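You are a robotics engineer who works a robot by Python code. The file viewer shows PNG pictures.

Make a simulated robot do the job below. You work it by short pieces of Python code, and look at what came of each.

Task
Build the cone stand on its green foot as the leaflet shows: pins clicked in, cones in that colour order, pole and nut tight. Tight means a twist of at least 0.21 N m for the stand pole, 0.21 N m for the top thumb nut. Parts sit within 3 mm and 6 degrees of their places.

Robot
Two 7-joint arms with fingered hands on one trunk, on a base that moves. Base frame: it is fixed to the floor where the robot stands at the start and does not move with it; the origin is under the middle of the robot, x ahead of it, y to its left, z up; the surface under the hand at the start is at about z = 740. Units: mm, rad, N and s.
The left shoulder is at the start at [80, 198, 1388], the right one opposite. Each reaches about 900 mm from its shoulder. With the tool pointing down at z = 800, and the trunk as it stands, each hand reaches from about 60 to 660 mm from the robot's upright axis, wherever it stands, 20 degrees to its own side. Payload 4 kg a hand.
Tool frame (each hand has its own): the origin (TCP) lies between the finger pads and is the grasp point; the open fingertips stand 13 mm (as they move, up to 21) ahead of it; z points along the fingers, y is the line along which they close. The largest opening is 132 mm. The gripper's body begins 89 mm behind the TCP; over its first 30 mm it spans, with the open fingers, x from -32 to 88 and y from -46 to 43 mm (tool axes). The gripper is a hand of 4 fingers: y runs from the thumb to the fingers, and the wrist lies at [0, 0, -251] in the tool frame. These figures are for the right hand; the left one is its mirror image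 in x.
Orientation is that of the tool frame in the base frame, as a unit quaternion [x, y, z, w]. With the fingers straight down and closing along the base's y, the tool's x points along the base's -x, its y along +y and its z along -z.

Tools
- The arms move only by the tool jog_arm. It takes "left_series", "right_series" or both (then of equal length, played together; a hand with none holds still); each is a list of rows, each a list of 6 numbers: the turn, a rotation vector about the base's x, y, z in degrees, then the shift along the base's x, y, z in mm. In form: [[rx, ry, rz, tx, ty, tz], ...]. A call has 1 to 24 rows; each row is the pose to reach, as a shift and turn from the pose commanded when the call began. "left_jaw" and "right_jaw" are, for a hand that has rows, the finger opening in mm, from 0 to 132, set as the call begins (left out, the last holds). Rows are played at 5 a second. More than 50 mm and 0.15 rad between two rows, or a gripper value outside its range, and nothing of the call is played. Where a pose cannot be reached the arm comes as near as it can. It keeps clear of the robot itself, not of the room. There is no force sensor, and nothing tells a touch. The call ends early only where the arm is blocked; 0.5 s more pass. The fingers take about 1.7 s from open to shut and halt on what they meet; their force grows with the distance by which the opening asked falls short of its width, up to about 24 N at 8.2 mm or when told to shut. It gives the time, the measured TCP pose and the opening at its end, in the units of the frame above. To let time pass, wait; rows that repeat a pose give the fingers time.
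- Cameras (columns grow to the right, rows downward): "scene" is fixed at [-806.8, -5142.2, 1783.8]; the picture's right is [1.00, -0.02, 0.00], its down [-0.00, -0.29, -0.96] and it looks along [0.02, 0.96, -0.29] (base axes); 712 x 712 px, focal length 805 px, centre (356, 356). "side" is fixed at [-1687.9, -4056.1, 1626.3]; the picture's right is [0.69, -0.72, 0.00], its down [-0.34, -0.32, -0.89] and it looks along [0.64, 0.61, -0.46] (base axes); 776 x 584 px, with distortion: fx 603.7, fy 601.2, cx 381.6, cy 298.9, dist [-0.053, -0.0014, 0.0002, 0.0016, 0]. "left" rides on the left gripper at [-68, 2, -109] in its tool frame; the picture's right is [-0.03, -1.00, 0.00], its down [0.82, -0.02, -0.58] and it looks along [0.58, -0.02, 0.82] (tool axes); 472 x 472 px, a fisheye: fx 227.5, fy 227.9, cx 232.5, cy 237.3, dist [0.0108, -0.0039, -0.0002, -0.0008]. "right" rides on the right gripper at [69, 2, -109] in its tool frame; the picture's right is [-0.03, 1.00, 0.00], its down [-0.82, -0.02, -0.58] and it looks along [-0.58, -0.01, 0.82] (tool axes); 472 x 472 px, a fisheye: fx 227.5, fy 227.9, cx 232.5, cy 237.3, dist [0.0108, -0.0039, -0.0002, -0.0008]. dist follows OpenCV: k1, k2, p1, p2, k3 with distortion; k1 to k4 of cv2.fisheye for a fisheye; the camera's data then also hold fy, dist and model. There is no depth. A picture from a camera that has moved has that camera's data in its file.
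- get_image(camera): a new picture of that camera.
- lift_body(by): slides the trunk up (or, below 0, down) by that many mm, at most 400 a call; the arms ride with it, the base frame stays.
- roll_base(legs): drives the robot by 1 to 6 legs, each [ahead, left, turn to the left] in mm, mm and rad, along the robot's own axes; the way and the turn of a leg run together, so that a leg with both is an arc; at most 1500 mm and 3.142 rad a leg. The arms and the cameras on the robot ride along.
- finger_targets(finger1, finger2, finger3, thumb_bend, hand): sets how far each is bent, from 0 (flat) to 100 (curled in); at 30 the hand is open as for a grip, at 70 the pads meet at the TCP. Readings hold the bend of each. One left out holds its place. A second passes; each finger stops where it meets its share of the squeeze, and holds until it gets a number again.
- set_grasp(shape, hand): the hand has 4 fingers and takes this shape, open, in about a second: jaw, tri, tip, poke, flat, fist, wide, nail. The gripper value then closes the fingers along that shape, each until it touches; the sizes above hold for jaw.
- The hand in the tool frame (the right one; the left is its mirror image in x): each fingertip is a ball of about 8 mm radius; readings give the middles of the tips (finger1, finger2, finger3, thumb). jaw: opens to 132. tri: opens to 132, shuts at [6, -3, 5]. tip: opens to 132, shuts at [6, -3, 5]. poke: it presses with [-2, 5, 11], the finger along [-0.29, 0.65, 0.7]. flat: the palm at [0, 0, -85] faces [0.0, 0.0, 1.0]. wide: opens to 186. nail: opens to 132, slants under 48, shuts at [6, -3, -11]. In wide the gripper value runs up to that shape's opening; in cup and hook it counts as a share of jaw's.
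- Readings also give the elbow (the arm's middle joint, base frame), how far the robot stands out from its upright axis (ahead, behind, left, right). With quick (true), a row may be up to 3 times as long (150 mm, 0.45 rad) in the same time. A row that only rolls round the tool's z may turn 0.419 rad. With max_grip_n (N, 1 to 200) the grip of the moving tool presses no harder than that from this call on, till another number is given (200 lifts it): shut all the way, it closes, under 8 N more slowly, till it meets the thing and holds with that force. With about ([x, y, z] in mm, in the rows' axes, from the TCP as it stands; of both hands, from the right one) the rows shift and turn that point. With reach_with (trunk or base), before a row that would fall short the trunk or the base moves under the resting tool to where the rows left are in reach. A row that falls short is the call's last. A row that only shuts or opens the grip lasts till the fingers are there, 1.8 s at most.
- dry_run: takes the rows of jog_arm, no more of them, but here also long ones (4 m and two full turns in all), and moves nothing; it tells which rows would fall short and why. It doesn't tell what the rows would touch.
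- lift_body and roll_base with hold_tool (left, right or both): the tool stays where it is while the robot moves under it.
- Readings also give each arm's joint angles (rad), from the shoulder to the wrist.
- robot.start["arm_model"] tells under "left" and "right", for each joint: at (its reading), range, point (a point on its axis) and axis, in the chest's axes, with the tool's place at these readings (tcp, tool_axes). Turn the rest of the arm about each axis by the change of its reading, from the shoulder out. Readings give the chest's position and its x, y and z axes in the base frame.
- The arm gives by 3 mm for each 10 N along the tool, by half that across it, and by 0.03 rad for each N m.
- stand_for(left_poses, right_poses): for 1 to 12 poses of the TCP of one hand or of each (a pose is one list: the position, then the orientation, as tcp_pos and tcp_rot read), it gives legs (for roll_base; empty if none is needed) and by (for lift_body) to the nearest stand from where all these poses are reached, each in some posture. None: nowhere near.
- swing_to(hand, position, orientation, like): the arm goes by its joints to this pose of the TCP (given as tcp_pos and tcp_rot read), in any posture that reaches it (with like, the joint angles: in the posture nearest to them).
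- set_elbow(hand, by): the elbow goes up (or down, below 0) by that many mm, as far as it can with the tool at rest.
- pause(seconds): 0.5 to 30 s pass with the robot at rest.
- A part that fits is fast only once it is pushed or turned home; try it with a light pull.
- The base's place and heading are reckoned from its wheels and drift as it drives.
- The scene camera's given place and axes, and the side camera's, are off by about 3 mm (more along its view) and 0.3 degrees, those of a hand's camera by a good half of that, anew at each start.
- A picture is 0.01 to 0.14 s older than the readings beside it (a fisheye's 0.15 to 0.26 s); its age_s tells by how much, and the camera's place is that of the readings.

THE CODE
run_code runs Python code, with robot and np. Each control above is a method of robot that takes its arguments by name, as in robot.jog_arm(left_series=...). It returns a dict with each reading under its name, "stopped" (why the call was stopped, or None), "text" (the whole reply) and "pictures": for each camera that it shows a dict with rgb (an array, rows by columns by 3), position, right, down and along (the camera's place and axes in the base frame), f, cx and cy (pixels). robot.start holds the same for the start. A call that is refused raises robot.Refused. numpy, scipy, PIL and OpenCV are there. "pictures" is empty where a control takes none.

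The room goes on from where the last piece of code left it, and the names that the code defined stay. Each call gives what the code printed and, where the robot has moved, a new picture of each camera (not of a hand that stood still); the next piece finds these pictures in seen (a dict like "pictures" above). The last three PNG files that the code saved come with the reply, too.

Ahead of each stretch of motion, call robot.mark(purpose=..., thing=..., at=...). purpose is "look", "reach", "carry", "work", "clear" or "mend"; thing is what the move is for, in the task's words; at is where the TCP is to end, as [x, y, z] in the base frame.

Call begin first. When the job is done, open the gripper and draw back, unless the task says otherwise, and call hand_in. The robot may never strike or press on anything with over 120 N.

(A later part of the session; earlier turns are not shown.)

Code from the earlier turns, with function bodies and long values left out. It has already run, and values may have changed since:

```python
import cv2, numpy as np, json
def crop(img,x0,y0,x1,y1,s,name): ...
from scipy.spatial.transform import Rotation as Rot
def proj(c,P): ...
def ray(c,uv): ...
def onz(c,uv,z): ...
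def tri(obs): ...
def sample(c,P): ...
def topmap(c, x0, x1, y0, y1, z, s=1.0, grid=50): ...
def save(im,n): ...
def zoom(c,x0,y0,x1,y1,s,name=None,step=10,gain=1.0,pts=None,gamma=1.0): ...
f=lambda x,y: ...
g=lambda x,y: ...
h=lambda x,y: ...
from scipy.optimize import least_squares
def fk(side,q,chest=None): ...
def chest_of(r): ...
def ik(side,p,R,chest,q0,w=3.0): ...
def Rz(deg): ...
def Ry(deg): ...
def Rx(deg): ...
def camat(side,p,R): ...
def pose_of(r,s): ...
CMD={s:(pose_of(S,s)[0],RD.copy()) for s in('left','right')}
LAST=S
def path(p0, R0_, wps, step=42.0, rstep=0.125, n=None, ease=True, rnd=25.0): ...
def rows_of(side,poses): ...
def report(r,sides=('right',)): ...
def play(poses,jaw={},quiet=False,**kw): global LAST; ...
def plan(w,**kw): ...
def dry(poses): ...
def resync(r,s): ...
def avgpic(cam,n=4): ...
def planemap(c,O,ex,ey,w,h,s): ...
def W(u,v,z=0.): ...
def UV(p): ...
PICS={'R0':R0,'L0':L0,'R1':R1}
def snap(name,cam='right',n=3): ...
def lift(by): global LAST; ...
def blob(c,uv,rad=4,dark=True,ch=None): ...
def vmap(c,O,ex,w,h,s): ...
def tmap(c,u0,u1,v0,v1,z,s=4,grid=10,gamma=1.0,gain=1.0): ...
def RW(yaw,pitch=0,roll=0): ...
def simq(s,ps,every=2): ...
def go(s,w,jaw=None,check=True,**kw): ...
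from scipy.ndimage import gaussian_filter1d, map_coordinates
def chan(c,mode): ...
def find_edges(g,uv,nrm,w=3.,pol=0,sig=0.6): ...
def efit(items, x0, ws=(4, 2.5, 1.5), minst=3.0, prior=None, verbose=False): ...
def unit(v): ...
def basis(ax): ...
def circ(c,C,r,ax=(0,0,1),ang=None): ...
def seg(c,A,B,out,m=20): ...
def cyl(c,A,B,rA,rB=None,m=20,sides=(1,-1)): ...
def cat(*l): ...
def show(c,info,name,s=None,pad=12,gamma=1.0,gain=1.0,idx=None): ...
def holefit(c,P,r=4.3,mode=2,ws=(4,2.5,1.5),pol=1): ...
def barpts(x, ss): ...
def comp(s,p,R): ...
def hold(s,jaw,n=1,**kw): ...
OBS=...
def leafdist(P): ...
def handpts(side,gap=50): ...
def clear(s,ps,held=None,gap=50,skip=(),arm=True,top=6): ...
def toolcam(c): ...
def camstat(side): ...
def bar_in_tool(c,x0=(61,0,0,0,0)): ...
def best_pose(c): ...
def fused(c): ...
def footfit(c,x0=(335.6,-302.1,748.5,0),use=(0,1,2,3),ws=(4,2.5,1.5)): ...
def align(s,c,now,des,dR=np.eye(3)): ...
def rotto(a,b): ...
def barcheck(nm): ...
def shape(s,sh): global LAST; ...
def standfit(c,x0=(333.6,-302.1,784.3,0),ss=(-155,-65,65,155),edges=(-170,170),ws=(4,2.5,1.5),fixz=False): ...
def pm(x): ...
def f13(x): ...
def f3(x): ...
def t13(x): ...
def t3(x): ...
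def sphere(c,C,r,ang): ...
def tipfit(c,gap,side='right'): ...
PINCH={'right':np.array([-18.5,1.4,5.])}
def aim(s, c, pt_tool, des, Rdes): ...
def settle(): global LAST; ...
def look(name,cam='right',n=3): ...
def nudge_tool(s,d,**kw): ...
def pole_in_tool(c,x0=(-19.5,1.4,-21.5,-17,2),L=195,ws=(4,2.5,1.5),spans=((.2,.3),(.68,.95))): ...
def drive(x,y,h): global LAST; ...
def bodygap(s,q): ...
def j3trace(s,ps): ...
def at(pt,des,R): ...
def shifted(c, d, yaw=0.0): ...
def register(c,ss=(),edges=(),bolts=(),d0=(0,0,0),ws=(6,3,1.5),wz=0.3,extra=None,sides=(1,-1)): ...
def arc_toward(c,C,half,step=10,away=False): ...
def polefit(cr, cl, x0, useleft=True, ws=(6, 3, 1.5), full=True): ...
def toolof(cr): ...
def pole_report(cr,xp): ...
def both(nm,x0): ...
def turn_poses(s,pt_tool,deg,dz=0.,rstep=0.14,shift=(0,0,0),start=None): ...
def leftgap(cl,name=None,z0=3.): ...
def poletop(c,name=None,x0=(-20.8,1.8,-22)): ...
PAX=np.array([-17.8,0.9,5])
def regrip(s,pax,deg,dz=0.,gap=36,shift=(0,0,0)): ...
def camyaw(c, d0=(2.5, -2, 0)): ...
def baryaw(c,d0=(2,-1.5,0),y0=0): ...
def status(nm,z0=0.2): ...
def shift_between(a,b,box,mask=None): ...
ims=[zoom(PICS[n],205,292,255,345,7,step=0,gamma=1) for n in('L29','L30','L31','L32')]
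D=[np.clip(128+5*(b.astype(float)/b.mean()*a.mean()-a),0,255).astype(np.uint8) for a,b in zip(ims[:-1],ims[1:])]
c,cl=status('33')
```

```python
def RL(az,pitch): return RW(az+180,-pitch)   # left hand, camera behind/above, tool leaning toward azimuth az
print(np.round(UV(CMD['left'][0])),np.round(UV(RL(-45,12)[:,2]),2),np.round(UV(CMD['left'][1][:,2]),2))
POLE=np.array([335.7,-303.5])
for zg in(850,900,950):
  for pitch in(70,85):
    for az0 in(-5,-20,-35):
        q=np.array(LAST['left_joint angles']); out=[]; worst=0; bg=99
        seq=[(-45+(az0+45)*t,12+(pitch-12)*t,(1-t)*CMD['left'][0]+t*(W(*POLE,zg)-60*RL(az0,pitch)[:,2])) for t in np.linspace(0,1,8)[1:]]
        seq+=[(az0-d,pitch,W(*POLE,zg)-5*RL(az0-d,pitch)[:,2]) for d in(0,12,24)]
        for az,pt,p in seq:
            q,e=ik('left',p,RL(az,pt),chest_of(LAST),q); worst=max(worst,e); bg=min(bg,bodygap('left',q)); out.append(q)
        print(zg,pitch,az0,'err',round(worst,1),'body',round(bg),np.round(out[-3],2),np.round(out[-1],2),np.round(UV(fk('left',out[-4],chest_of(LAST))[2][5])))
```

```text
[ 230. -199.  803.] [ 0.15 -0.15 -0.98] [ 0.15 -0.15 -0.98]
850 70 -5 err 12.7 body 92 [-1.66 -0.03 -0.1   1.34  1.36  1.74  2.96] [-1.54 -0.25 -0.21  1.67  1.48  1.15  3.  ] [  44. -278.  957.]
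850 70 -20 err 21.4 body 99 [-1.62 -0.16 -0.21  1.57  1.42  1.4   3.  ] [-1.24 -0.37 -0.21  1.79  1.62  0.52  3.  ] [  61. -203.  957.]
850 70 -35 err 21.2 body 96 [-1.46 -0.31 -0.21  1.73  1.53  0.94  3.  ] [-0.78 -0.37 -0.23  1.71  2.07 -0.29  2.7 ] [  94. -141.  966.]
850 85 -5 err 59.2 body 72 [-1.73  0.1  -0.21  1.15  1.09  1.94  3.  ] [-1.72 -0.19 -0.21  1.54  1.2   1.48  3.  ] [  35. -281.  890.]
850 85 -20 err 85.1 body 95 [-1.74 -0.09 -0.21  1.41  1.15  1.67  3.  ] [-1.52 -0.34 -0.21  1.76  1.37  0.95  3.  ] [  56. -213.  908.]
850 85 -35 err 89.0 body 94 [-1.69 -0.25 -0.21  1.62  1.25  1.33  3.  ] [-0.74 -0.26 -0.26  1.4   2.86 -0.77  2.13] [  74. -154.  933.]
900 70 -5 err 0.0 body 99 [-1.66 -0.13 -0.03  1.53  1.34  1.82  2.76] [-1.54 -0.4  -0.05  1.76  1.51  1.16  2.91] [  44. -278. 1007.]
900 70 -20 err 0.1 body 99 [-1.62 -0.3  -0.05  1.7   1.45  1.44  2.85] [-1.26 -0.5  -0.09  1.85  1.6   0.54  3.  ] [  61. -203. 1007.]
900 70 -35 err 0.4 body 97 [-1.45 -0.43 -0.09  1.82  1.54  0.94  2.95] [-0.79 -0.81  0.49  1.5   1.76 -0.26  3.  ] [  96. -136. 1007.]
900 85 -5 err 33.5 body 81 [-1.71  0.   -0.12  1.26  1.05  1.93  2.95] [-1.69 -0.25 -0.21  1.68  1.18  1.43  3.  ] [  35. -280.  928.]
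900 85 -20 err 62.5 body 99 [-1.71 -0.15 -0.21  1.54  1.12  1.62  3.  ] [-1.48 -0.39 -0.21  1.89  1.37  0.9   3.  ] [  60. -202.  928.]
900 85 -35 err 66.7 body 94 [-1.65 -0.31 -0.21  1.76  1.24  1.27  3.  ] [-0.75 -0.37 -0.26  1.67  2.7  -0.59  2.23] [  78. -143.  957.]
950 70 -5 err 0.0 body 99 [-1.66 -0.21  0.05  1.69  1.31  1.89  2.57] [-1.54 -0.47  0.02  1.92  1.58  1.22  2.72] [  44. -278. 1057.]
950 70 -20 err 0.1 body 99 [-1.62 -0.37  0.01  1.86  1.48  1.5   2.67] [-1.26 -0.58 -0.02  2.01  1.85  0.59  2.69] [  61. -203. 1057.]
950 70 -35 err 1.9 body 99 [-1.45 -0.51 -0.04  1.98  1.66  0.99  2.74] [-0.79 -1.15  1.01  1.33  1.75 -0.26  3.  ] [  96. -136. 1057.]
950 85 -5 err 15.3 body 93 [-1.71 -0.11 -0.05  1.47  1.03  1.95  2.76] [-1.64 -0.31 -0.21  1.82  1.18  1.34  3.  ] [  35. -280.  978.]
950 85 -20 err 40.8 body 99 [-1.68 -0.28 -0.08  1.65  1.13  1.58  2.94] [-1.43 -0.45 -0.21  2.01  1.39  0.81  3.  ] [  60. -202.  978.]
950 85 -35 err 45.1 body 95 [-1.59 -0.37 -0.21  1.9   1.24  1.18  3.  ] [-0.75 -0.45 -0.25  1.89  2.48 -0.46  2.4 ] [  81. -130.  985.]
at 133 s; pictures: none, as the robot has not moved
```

```python
o=tipfit(PICS['L18'],70,'left'); print(np.round(o,2).tolist(),'mid+x',np.round(o[:2,:2].mean(0),2),'mid-x',np.round(o[2:,:2].mean(0),2))
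OBS['pole']=(335.7,-303.5,784,1037,10)
p,R=CMD['right']; xt=R[:,0]
wr=[(p-75*xt+[0,0,3],R),(W(470,-390,975),RW(20)),(W(570,-475,925),RW(75)),at(PINCH['right'],W(615.5,-485.5,880),RW(90))]
Rg=RL(-12,70); zt=Rg[:,2]
wl=[(W(245,-225,850),RL(-38,28)),(W(275,-275,935),RL(-20,58)),(W(*POLE,945)-50*zt,Rg)]
ps=plan({'right':wr,'left':wl})
clear('right',ps['right'],None,44); j3trace('right',ps['right']); clear('left',ps['left'],None,60); j3trace('left',ps['left'])
print(dry(ps))
# gap between the two hands on the way
m=[]
for (a,Ra),(b,Rb) in zip(ps['right'],ps['left']):
    A=handpts('right',44);B=handpts('left',60); D=np.linalg.norm((A[:,:3]@Ra.T+a)[:,None]-(B[:,:3]@Rb.T+b)[None],axis=2)-A[:,3,None]-B[None,:,3]; m.append(int(D.min()))
print(m)
```

```text
[[19.51, 42.64, 8.11, 0.18], [19.69, -44.22, 8.02, 0.2], [-17.69, 42.12, 7.74, 0.33], [-17.61, -45.16, 8.0, 0.1]] mid+x [19.6  -0.79] mid-x [-17.65  -1.52]
rows 20 clear: [('hand/pole', 11, 1), ('hand/pin1', 25, 19), ('hand/red', 35, 17), ('hand/white', 46, 19), ('hand/pin2', 49, 18), ('hand/tan', 66, 14)]
qmin [-0.42 -0.79  0.62  0.6   1.96  1.84 -0.79  0.01] qmax [0.2  0.3  1.11 1.83 2.56 2.74 1.3  0.02] end [ 0.2   0.3   0.62  0.6   2.56  1.84 -0.79  0.01]
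right body gap [65, 51, 42, 37, 32, 28, 23, 19, 20, 25, 33, 42, 52, 63, 74, 85, 97, 117, 142, 154]
rows 20 clear: [('hand/pole', 34, 19), ('hand/barL1', 42, 0), ('hand/table', 48, 0), ('hand/barL', 50, 0), ('hand/barL0', 58, 1), ('hand/footblock', 91, 2)]
qmin [-1.82 -0.6   0.04  1.8   1.28  1.38  1.53  0.  ] qmax [-1.15 -0.31  0.06  2.09  2.61  1.96  2.53  0.02] end [-1.82 -0.31  0.05  1.8   1.28  1.96  2.53  0.  ]
left body gap [112, 114, 118, 121, 125, 129, 133, 136, 139, 141, 142, 142, 141, 140, 138, 135, 131, 127, 123, 120]
every row is in reach
left fingertips at the last pose, as now bent (base frame): [[338.0, -284.0, 941.0], [350.0, -285.0, 975.0], [353.0, -200.0, 975.0], [342.0, -198.0, 941.0]]
right fingertips at the last pose, as now bent (base frame): [[694.0, -410.0, 880.0], [682.0, -376.0, 881.0], [705.0, -372.0, 881.0], [703.0, -410.0, 881.0]]
[77, 118, 151, 175, 190, 194, 197, 200, 202, 203, 203, 204, 208, 214, 223, 231, 239, 255, 277, 288]
at 133 s; pictures: scene, side
```

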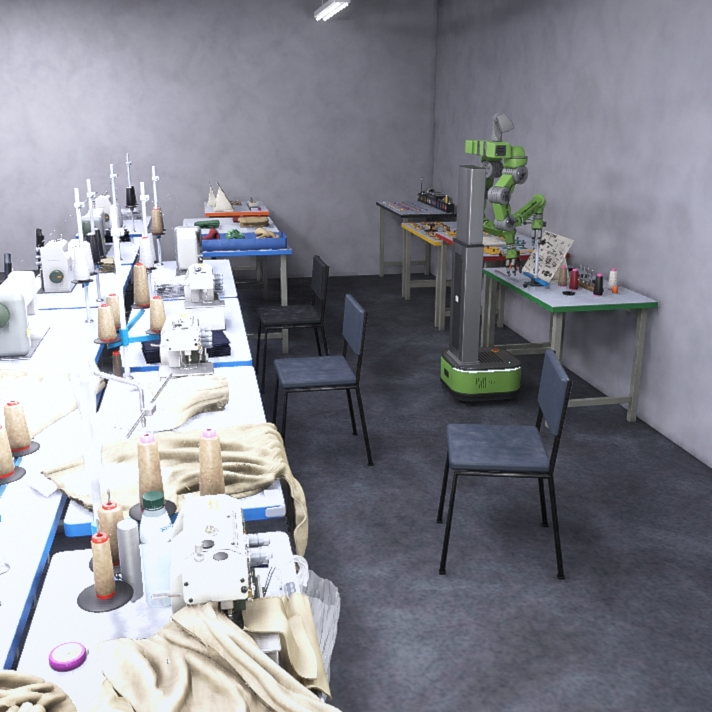

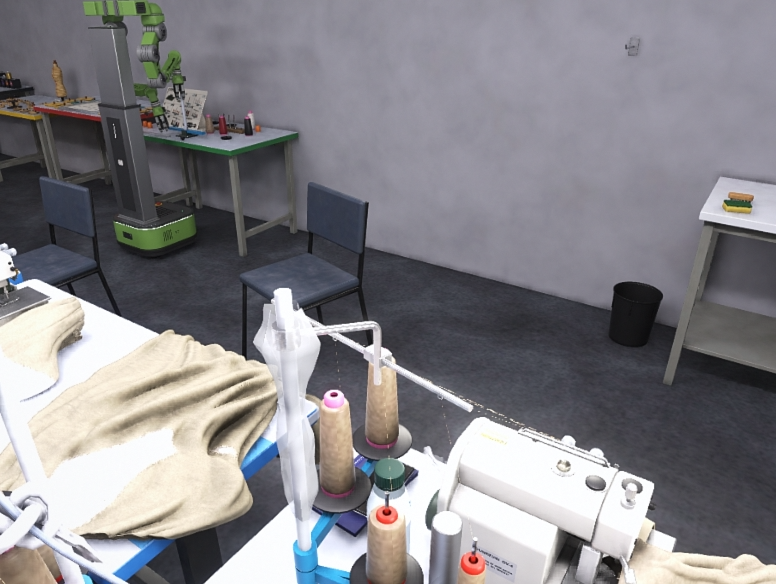

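```python
PINCH['left']=np.array([19.6,-0.8,5.]); MID={'left':np.array([1.0,-1.15,5]),'right':np.array([-0.15,1.1,5])}
robot.mark(purpose='clear',thing='stand pole',at=wr[-1][0].tolist())
r=hold('right',50)
c34=look('R34'); baryaw(c34); poletop(c34,None,(-18,1.8,-23))
Rg=RL(-16,70); zt=Rg[:,2]
wl=[(W(245,-225,850),RL(-38,28)),(W(278,-272,935),RL(-23,58)),(W(*POLE,945)-45*zt,Rg)]
ps=plan({'right':wr,'left':wl}); t=dry(ps)
if t.startswith('every'):
    robot.mark(purpose='reach',thing='stand pole',at=W(*POLE,945).tolist())
    r=play(ps,jaw={'left':50})
    cl=look('L35','left'); c=fused(snap('R35'))
    zoom(cl,100,20,370,380,3,'a.png',step=20,gamma=.8)
else: print(t)
```

```text
t 134.1 stopped None {}
right p [ 366.4 -235.6  995.7] err [ 2.3 -2.8  0.4] rot err deg [-0.06  0.36  0.17] gap 50.1 q [-0.473, -0.822, 0.967, 1.878, 1.957, 2.742, 1.342] elbow [134.9, -408.9, 1148.8]
chest [74.1, -190.5, 1421.8] base [75.2, -193.0, 0.173]
tips [[17.8, 32.8, 5.2], [-18.0, 32.9, 4.8], [-17.4, -32.8, 4.9], [18.9, -32.8, 5.4]] bend [55.0, 55.0, 55.0, 55.0]
right off [1.89 0.3  0.62] bar yaw -0.77 foot yaw -0.09 diff -0.68 rms 0.57
shoulder in tool [-18.21   2.21 -23.51] 0.44 [27] px [236.99 277.6 ]
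t 139.7 stopped None {}
right p [ 698.6 -391.3  884.3] err [ 3.6 -2.1 -0.7] rot err deg [-0.1   0.24 -0.18] gap 50.2 q [0.209, 0.316, 0.642, 0.529, 2.581, 1.794, -0.768] elbow [395.7, -378.5, 1200.2]
left p [ 346.7 -237.9  957.5] err [ 5.5 -1.7 -2.9] rot err deg [-0.1   0.14 -0.23] gap 49.0 q [-1.778, -0.332, 0.023, 1.838, 1.358, 1.799, 2.599] elbow [118.4, 87.5, 1095.6]
chest [76.2, -191.4, 1423.8] base [75.2, -193.0, 0.173]
at 140 s; pictures: scene, right, left, side, a.png
```

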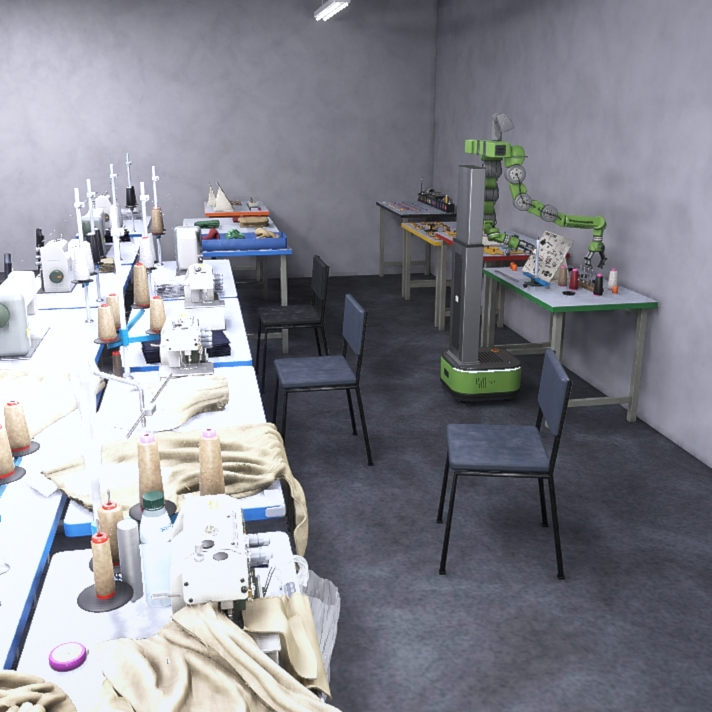

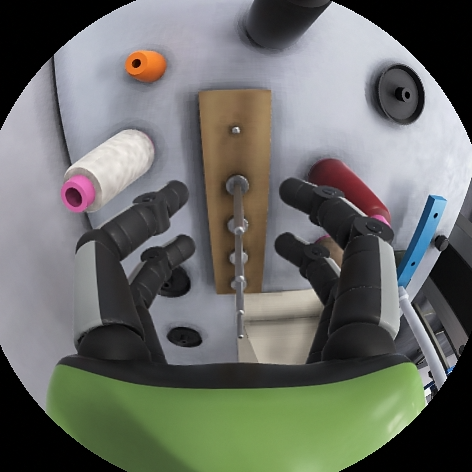

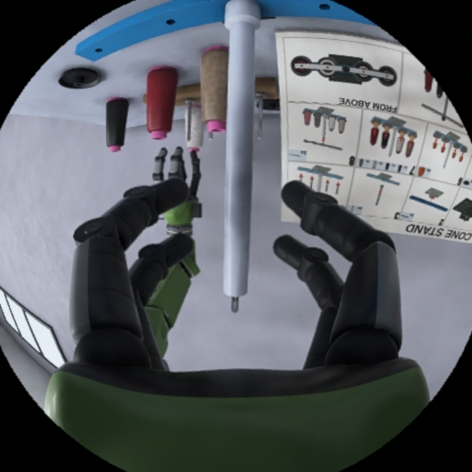

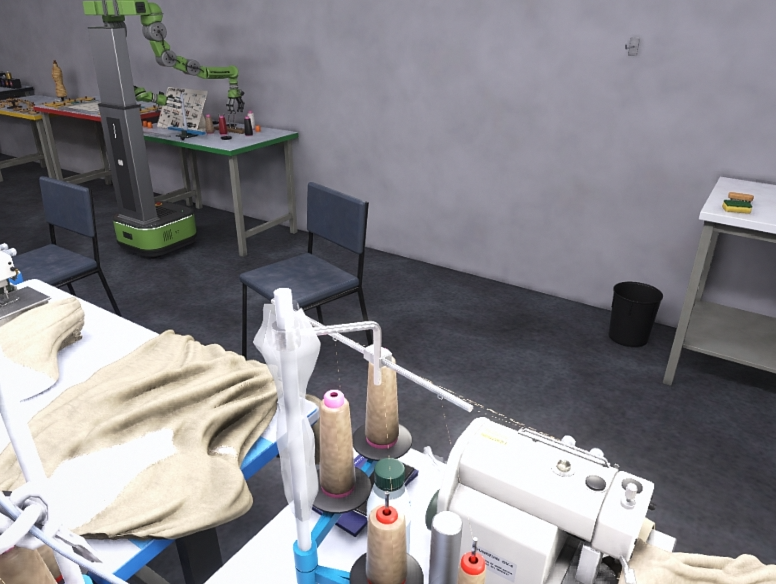

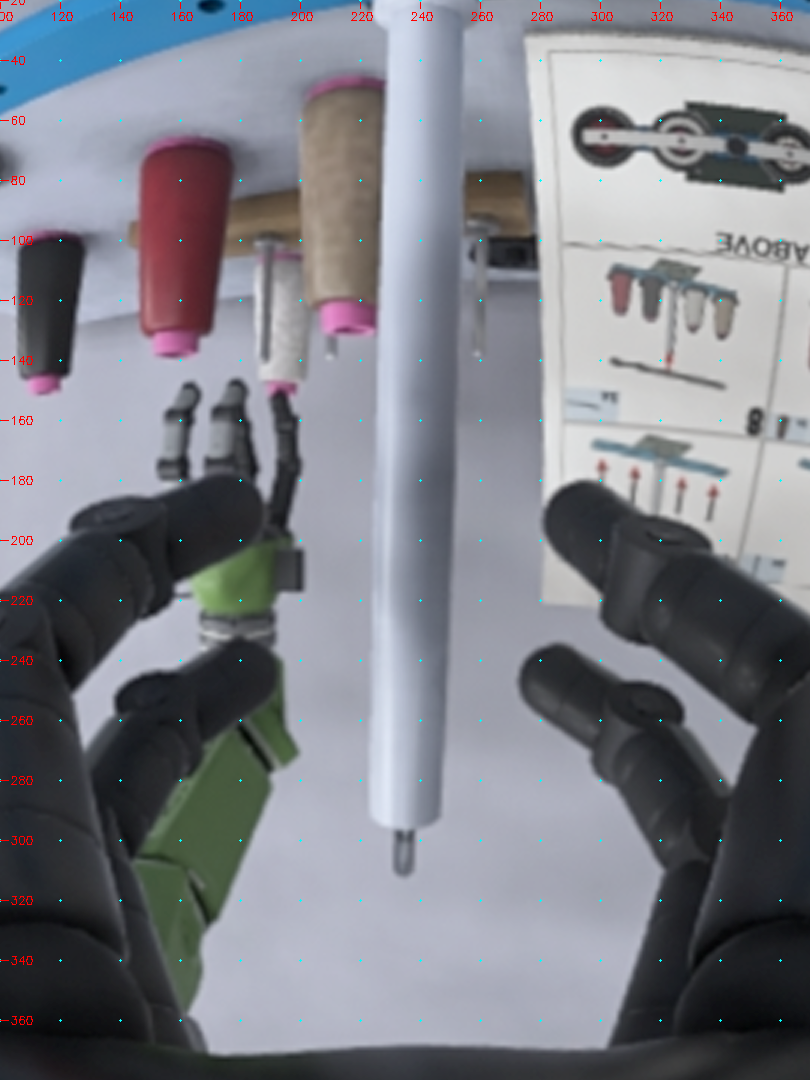

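```python
def pole_side(c,x0=(335.7,-303.5,1019),name=None,zr=(830,1010)):
    a=arc_toward(c,W(x0[0],x0[1],1019),60)
    it=[(c,lambda x:cyl(c,W(x[0],x[1],zr[0]),W(x[0]+x[3],x[1]+x[4],zr[1]),9.5,m=40),None,0),
        (c,lambda x:circ(c,W(x[0]+x[3],x[1]+x[4],x[2]),9.5,ang=a),None,0)]
    x,i=efit(it,list(x0)+[0,0],ws=(8,3,1.5),minst=2,prior=lambda x:[1*x[3],1*x[4],1.0*(x[2]-x0[2])])
    P=c['tR'].T@(W(x[0]+x[3]*.64,x[1]+x[4]*.64,945)-c['tp']); print(np.round(x,2),round(i['rms'],2),i['n'],'in tool',np.round(P,2))
    if name: show(c,i,name,pad=25)
    return x
x=pole_side(cl,name='a.png'); print(np.round(UV(cl['tp']),1),np.round(UV(CMD['left'][0]),1))
print('hole',np.round(UV(onz(cl,blob(cl,(170.3,21.5),5,ch=2),784.3)),1))
# shape of the hand seen from the other hand
def handview(c,side,name,s=5):
    p,R=pose_of(c['rd'],side); C=proj(c,p+R@[0,0,-130]); x0,y0=C-[70,80]; im=zoom(c,x0,y0,x0+140,y0+160,s,step=0,gamma=.7)
    H=handpts(side,c['rd'][side+'_finger_gap'])
    for h_ in H[-6:]:
        P=p+R@h_[:3]; uv,_=sphere(c,P,h_[3],np.arange(0,360,8))
        for q in uv: cv2.circle(im,(int((q[0]-x0)*s),int((q[1]-y0)*s)),1,(255,0,0),-1)
    return im
save(np.hstack([handview(fused(PICS[n]),'left',None,3.6) for n in('R24','R29','R18')]),'b.png')
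```

```text
[ 3.35710e+02 -3.03120e+02  1.01939e+03 -3.00000e-02  1.70000e-01] 0.31 [79, 13] in tool [ 1.12 -3.75 38.97]
[ 299.2 -296.3  957.4] [ 295.1 -291.8  960.4]
hole [ 332.5 -367.3  784.3]
at 140 s; pictures: a.png, b.png
```

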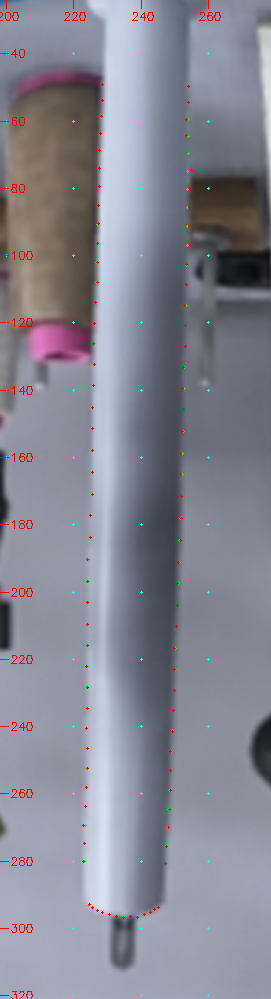

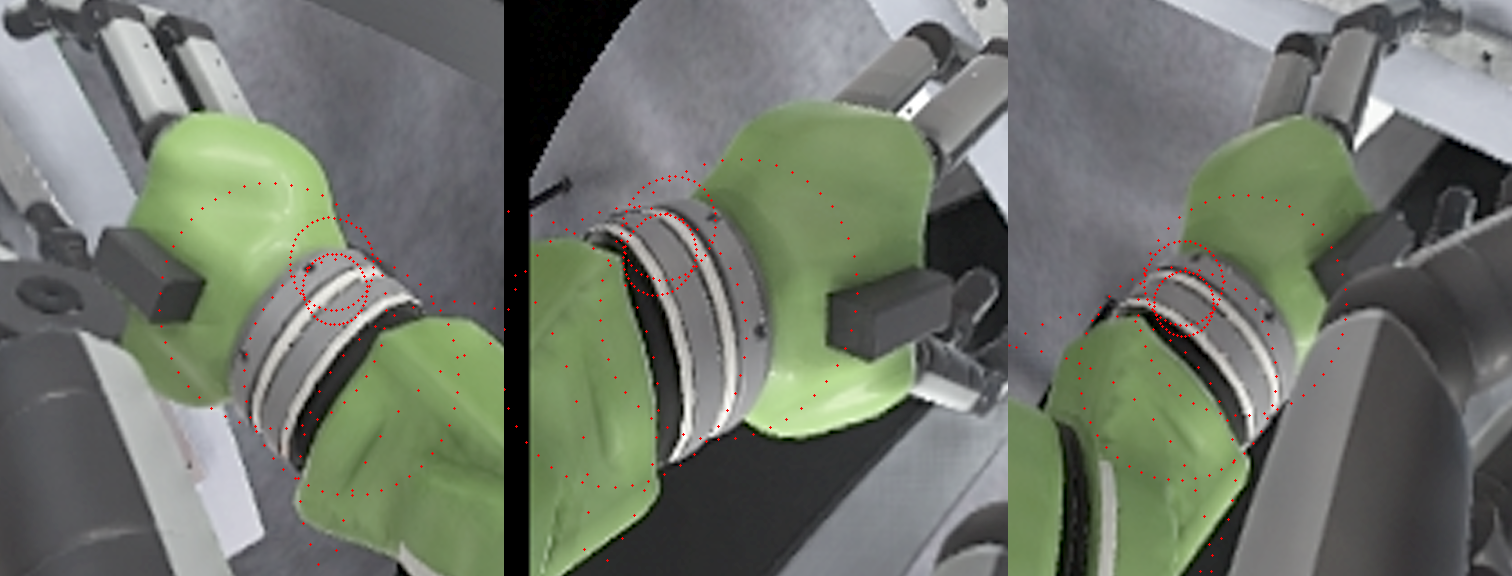

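```python
def handpts(side,gap=50):
    g=gap/2+8; pts=[]
    for x in(18,-18):
        for sy in(1,-1):
            k=max(60,g-2)
            pts+=[(x,sy*g,5,8),(x,sy*(g+k)/2,-14,11),(x,sy*k,-42,13),(x,sy*(k+35)/2,-65,13),(x,sy*32,-92,15),(x,sy*28,-115,17)]
    pts+=[(-39,0,-112,12),(-39,0,-140,12),(0,0,-140,36),(0,0,-175,32),(0,0,-215,42),(0,0,-251,55),(72,0,-112,17),(50,0,-130,12)]
    p=np.array(pts,float)
    if side=='left': p[:,0]*=-1
    return p
g1=aim('left',cl,MID['left'],W(335.7,-303.0,945),Rg)
r=go('left',[g1],step=14)
cl=look('L36','left'); x=pole_side(cl,name='a.png',zr=(850,1010))
```

```text
t 141.5 stopped None {}
left p [ 378.5 -239.9  946.7] err [ 5.2 -2.8 -2.1] rot err deg [-0.1   0.02 -0.22] gap 49.0 q [-1.644, -0.309, 0.003, 1.792, 1.422, 1.614, 2.672] elbow [113.0, 84.8, 1091.1]
chest [76.2, -191.4, 1423.9] base [75.2, -193.0, 0.173]
UV [ 331.1 -302.   946.7] tips [[-18.3, 32.6, 6.5], [17.8, 32.6, 4.6], [18.2, -32.3, 5.1], [-17.8, -33.6, 4.6]] bend [55.0, 55.0, 55.0, 55.0]
[ 3.35590e+02 -3.03240e+02  1.02013e+03 -2.00000e-02  1.80000e-01] 0.4 [79, 13] in tool [ 0.58 -1.11  5.05]
at 142 s; pictures: scene, left, side, a.png
```

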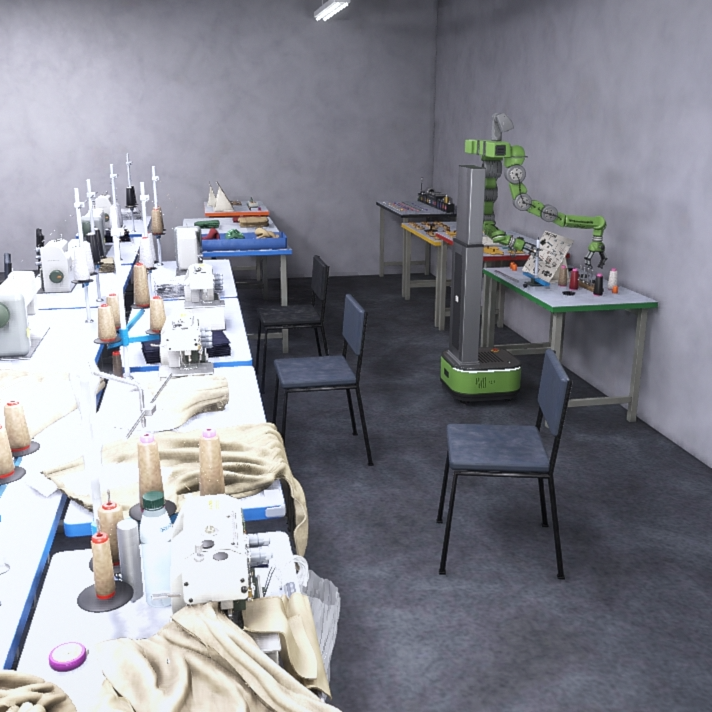

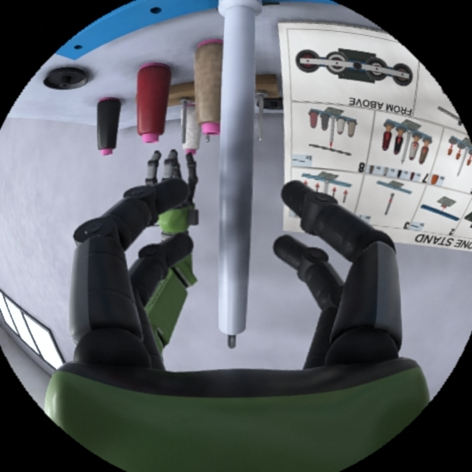

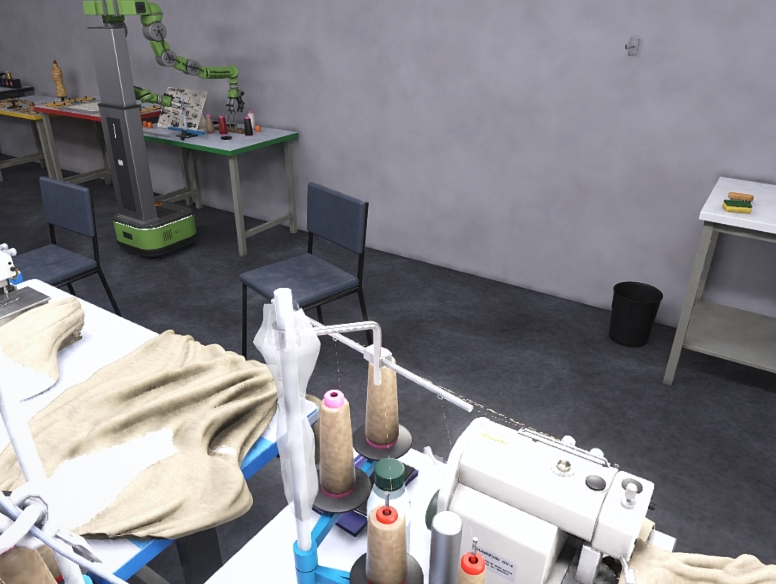

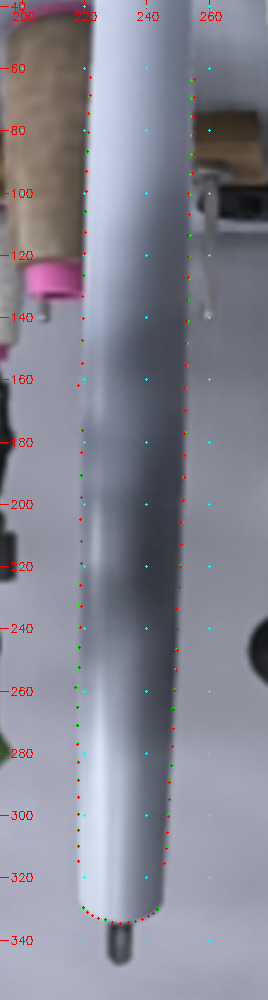

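```python
robot.mark(purpose='work',thing='stand pole',at=CMD['left'][0].tolist())
r=hold('left',0)
cl=look('L37','left'); print(LAST['left_fingertips']); report(LAST,('left',)); x=pole_side(cl,zr=(850,920))
ps={'left':turn_poses('left',[0,0,5],-30,rstep=0.07)}; t=dry(ps); print(len(ps['left']),t[:100])
tips=np.array(LAST['left_fingertips'])
if t.startswith('every') and np.all(np.abs(tips[:,1])>9):
    r=play(ps); print(r['left_fingertips'])
    cl=look('L38','left'); report(LAST,('left',)); print(LAST['left_fingertips']); x=pole_side(cl,zr=(850,920))
```

```text
t 144.1 stopped None {}
left p [ 378.8 -239.5  946.5] err [ 5.5 -2.4 -2.3] rot err deg [ 0.01  0.34 -0.15] gap 9.5 q [-1.641, -0.311, 0.005, 1.798, 1.431, 1.613, 2.663] elbow [113.0, 84.8, 1091.1]
chest [76.7, -191.2, 1423.9] base [75.2, -193.0, 0.173]
tips [[-18.0, 11.3, 4.7], [17.7, 11.3, 4.6], [18.3, -12.7, 5.5], [-19.1, -13.5, 5.2]] bend [68.0, 67.0, 67.0, 67.0]
[[-18.0, 11.3, 4.7], [17.7, 11.3, 4.6], [18.3, -12.7, 5.5], [-18.2, -12.5, 4.2]]
t 144.6 stopped None {}
left p [ 378.8 -239.5  946.5] err [ 5.5 -2.4 -2.3] rot err deg [ 0.08  0.43 -0.25] gap 9.5 q [-1.641, -0.311, 0.005, 1.799, 1.435, 1.611, 2.66] elbow [109.3, 82.8, 1091.8]
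chest [76.6, -191.2, 1423.8] base [75.3, -193.0, 0.173]
[ 3.3429e+02 -3.0294e+02  1.0199e+03  1.0000e-01 -4.1000e-01] 0.46 [75, 13] in tool [ 0.03 -0.64  3.95]
9 every row is in reach
left fingertips at the last pose, as now bent (base frame): [[371.0, -247.0, 9
t 146.8 stopped None {}
left p [ 380.6 -236.3  944.8] err [ 6.5 -1.5 -4. ] rot err deg [0.16 1.3  0.55] gap 10.7 q [-1.222, -0.585, -0.014, 1.993, 1.909, 0.527, 2.658] elbow [42.7, 153.7, 1121.9]
chest [76.8, -190.2, 1424.1] base [75.3, -193.0, 0.173]
[[-17.9, 12.8, 5.0], [18.0, 13.9, 5.9], [17.7, -12.4, 4.4], [-18.6, -8.8, 3.4]]
t 147.3 stopped None {}
left p [ 380.6 -236.3  944.9] err [ 6.5 -1.5 -3.9] rot err deg [0.16 1.3  0.55] gap 10.7 q [-1.223, -0.585, -0.014, 1.993, 1.909, 0.531, 2.658] elbow [42.7, 153.7, 1121.9]
chest [76.9, -190.2, 1424.1] base [75.3, -193.0, 0.173]
[[-17.9, 12.8, 5.0], [18.0, 13.9, 5.9], [17.7, -12.4, 4.4], [-18.6, -8.8, 3.4]]
[ 3.34240e+02 -3.00970e+02  1.01683e+03  6.00000e-02 -5.00000e-01] 0.5 [63, 13] in tool [0.87 0.41 1.36]
at 147 s; pictures: scene, left, side
```

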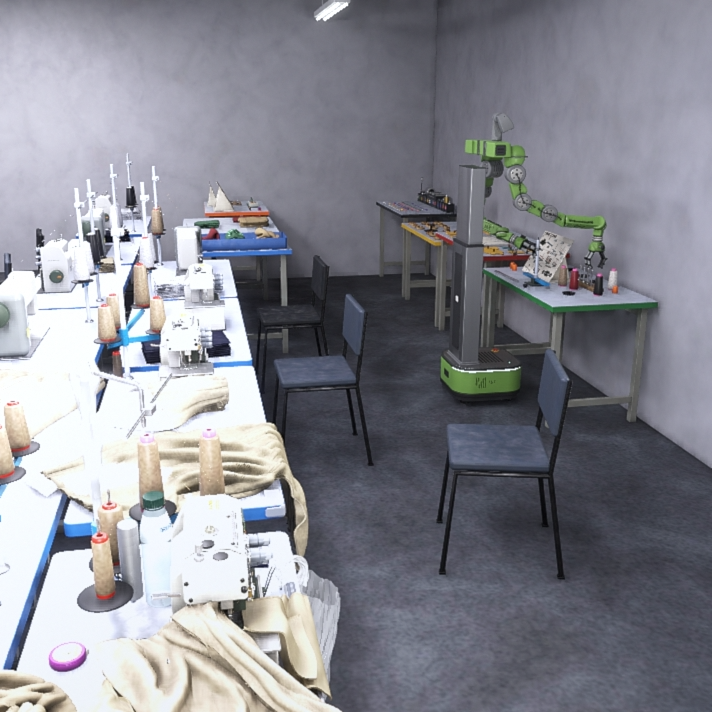

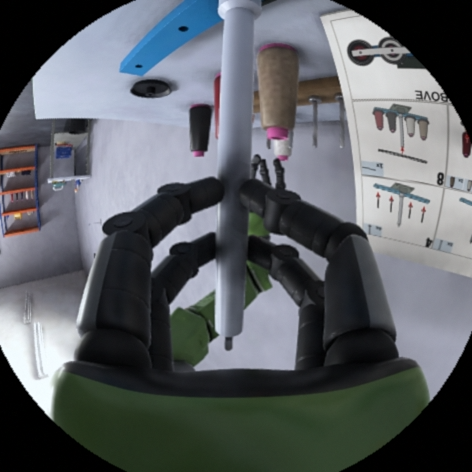

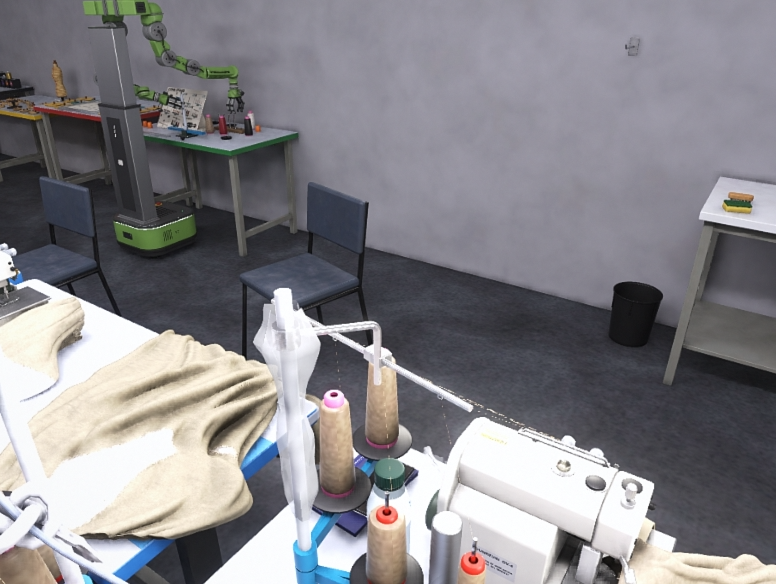

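```python
robot.mark(purpose='clear',thing='stand pole',at=W(300,-100,950).tolist())
r=hold('left',56)
cl=look('L39','left'); report(LAST,('left',))
def relrot(a,b,rowmax=175):
    A=cv2.cvtColor(a['rgb'],cv2.COLOR_RGB2GRAY);B=cv2.cvtColor(b['rgb'],cv2.COLOR_RGB2GRAY)
    Y,X=np.mgrid[:472,:472]; m=(np.hypot(X-235,Y-237)<228)&((Y<rowmax)|((Y<300)&((X<60)|(X>412))))&(abs(X-235)>30)
    p0=cv2.goodFeaturesToTrack(A,300,0.01,5,mask=m.astype(np.uint8)*255); p1,st,_=cv2.calcOpticalFlowPyrLK(A,B,p0,None,winSize=(13,13),maxLevel=2)
    p0=p0[st[:,0]==1,0];p1=p1[st[:,0]==1,0]; d0=ray(a,p0); ca=a['position']
    t=np.where(d0[:,2]<-0.05,(745-ca[2])/np.minimum(d0[:,2],-1e-3),1500); t=np.minimum(t,1500); du=UV(d0)[:,0]; t=np.where((du>0)&(UV(d0)[:,1]>-0.3),np.minimum(t,(530-UV(ca)[0])/np.maximum(du,1e-3)),t)
    P=ca+d0*t[:,None]
    def res(x):
        Q=Rot.from_rotvec(np.radians(x[:3])).as_matrix(); e=dict(a); e['position']=ca+x[3:]
        for k in('right','down','along'): e[k]=Q@a[k]
        return (proj(e,P)-p1).ravel()
    s=least_squares(res,np.zeros(6),loss='cauchy',f_scale=.3); return np.round(s.x,2),len(p0),round(float(np.median(np.abs(s.fun))),2)
print('released -> loaded',relrot(cl,fused(PICS['L38'])))
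print('j',np.round(np.array(PICS['L38']['rd']['left_joint angles'])-LAST['left_joint angles'],3))
save(np.hstack([PICS['L38']['rgb'],cl['rgb']]),'a.png')
```

```text
t 148.9 stopped None {}
left p [ 379.5 -238.6  946.6] err [ 5.4 -3.8 -2.2] rot err deg [-0.03  0.02 -0.18] gap 55.3 q [-1.213, -0.579, -0.024, 1.986, 1.868, 0.497, 2.702] elbow [38.8, 151.0, 1128.0]
chest [75.7, -191.1, 1424.2] base [75.2, -193.0, 0.173]
tips [[-17.4, 36.0, 5.7], [18.2, 36.0, 5.3], [18.0, -35.7, 5.7], [-17.9, -35.2, 5.4]] bend [53.0, 53.0, 53.0, 53.0]
t 149.4 stopped None {}
left p [ 379.6 -238.5  946.6] err [ 5.5 -3.7 -2.2] rot err deg [-0.03  0.02 -0.18] gap 55.3 q [-1.213, -0.579, -0.024, 1.986, 1.868, 0.497, 2.702] elbow [38.8, 151.0, 1128.0]
chest [75.7, -191.0, 1424.3] base [75.3, -193.0, 0.173]
released -> loaded (array([ 0.11,  0.92,  0.68, -1.  , -0.42,  1.11]), 220, 0.17)
j [-0.01  -0.006  0.01   0.007  0.041  0.034 -0.044]
at 149 s; pictures: scene, left, side, a.png
```

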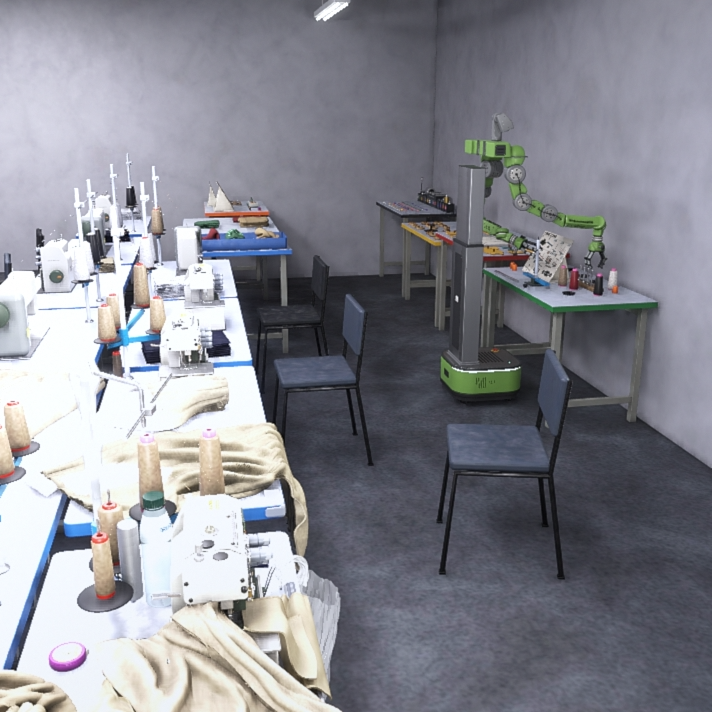

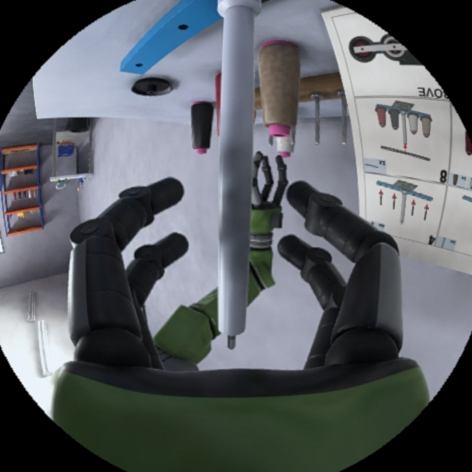

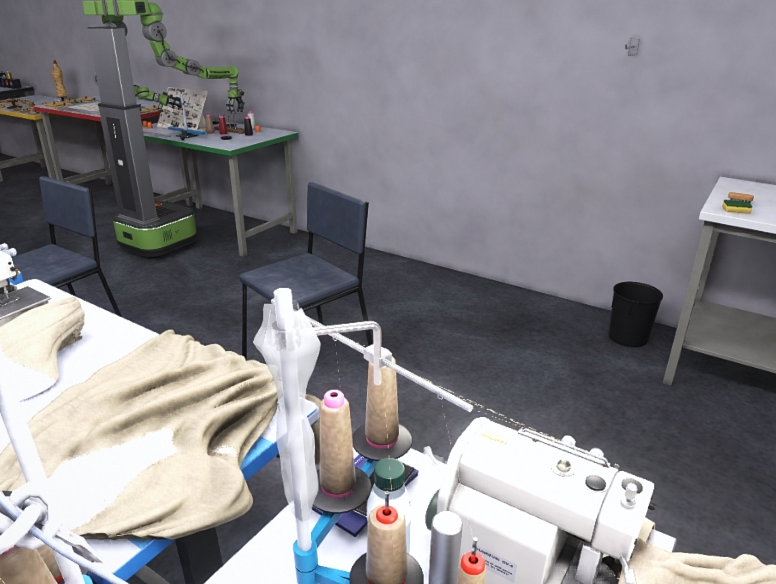

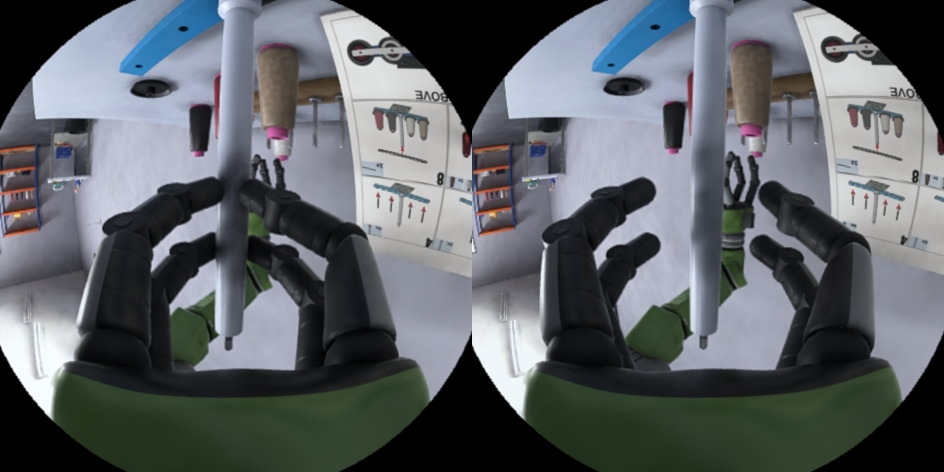

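```python
c=fused(snap('R39')); 
zoom(c,205,110,275,350,5,'a.png',gamma=.7)
zoom(PICS['R33'],215,270,300,330,12,'b.png',gamma=.8)
zoom(PICS['L36'],165,85,280,150,9,'c.png',gamma=.7)
print(np.round(UV(c['tp']),1),proj(c,W(615.5,-485.5,767)),proj(c,W(615.5,-485.5,854)))
```

```text
[ 619.9 -506.5  884.3] [236.64276058 182.7713928 ] [238.82599111 227.06706404]
at 149 s; pictures: a.png, b.png, c.png
```

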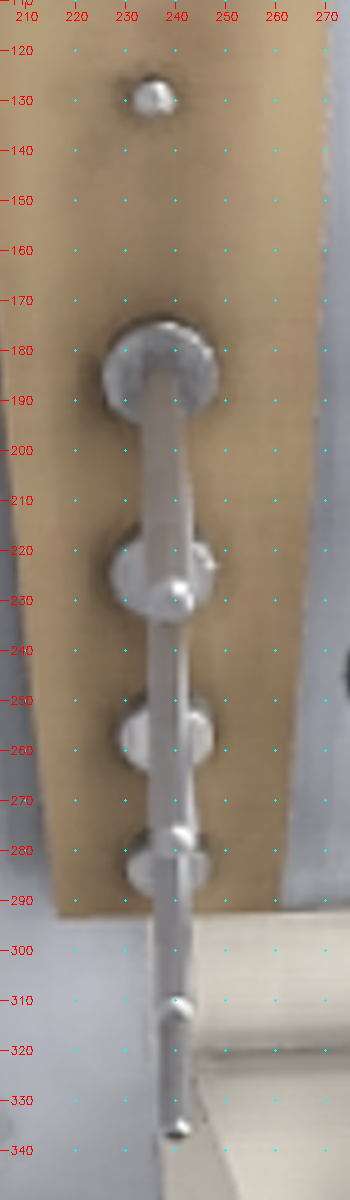

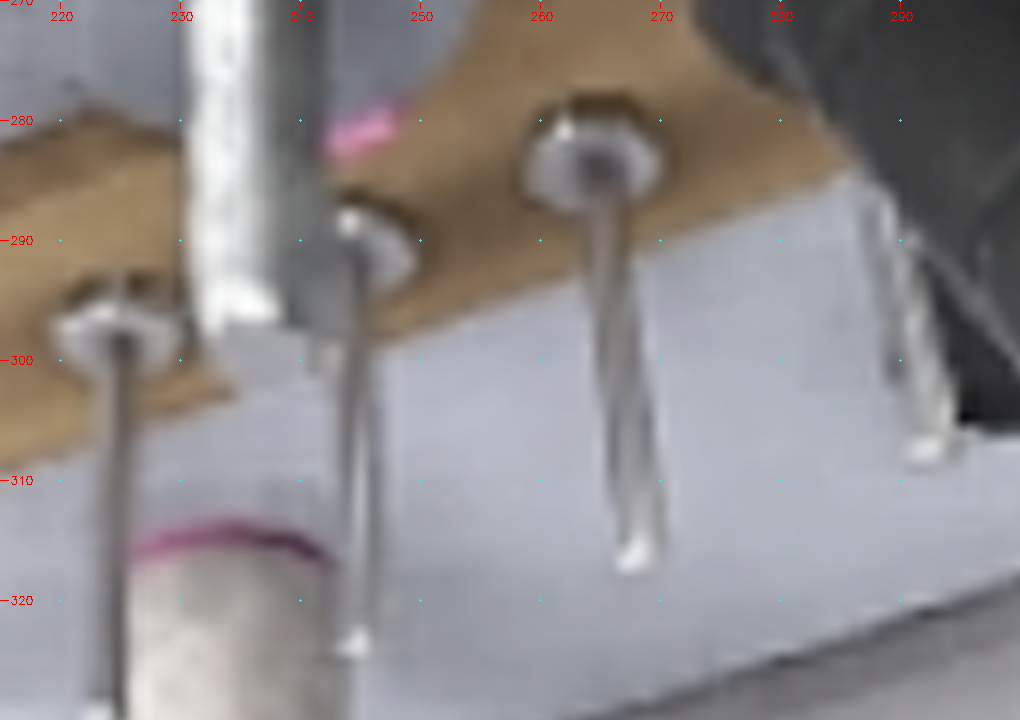

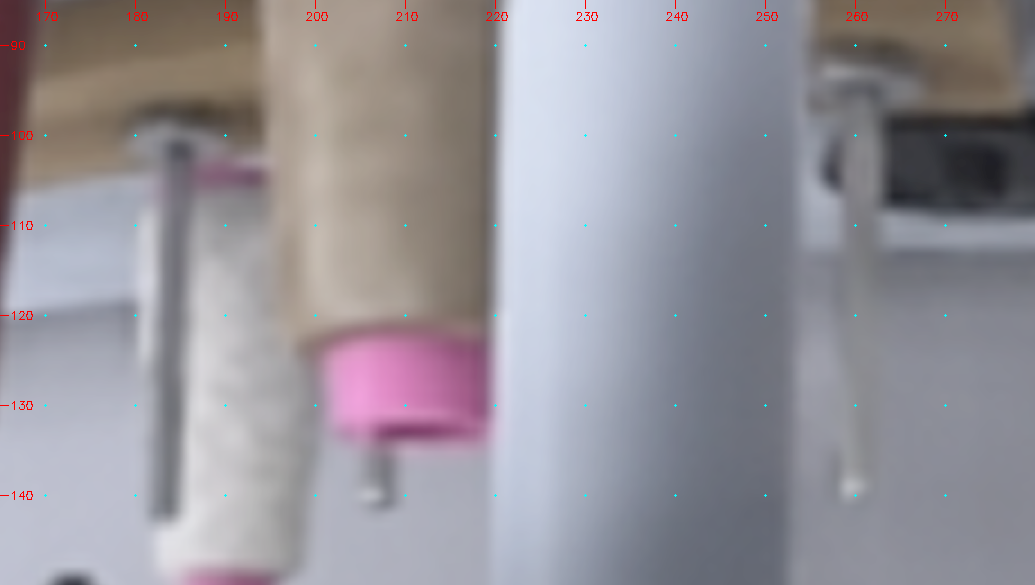

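```python
def collarfit(c,C0,z,r0=12,ws=(4,2.5,1.5),fixr=False):
    a=arc_toward(c,C0,140,8)
    x,i=efit([(c,lambda x:circ(c,W(x[0],x[1],z),x[2],ang=a),(-1,0.3,1),-1)],[*UV(C0)[:2],r0],ws=ws,minst=1,prior=(lambda x:[30*(x[2]-r0)]) if fixr else None); return x,i
for z in(765,767,769):
    o=[]
    for uv in((237,185),(237.5,225),(238.3,257.5),(238.5,283.5)):
        x,i=collarfit(c,onz(c,uv,z),z); o.append(np.round(np.r_[x,i['rms']],2))
    print(z,np.array(o).tolist())
for uv in((238.7,229.3),(239.3,277.7),(239.8,311.5),(240,335.5)): print([np.round(UV(onz(c,uv,z))[:2],1) for z in(850,852,854)])
x,i=collarfit(c,onz(c,(237,185),767),767); show(c,i,'a.png',pad=30)
```

```text
765 [[615.06, -481.72, 12.27, 0.22], [615.33, -431.44, 12.19, 0.32], [615.3, -380.81, 12.23, 0.3], [615.48, -330.07, 11.95, 0.26]]
767 [[615.08, -482.54, 12.17, 0.22], [615.35, -432.69, 12.08, 0.32], [615.32, -382.51, 12.12, 0.3], [615.5, -332.22, 11.85, 0.26]]
769 [[615.11, -483.35, 12.06, 0.22], [615.37, -433.95, 11.98, 0.32], [615.34, -384.21, 12.01, 0.3], [615.52, -334.36, 11.74, 0.26]]
[array([ 615.6, -480.9]), array([ 615.6, -482.2]), array([ 615.6, -483.6])]
[array([ 615.7, -429.4]), array([ 615.7, -431.5]), array([ 615.7, -433.5])]
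[array([ 615.6, -378.3]), array([ 615.6, -381. ]), array([ 615.6, -383.7])]
[array([ 615.6, -327.4]), array([ 615.6, -330.9]), array([ 615.7, -334.3])]
at 149 s; pictures: a.png
```

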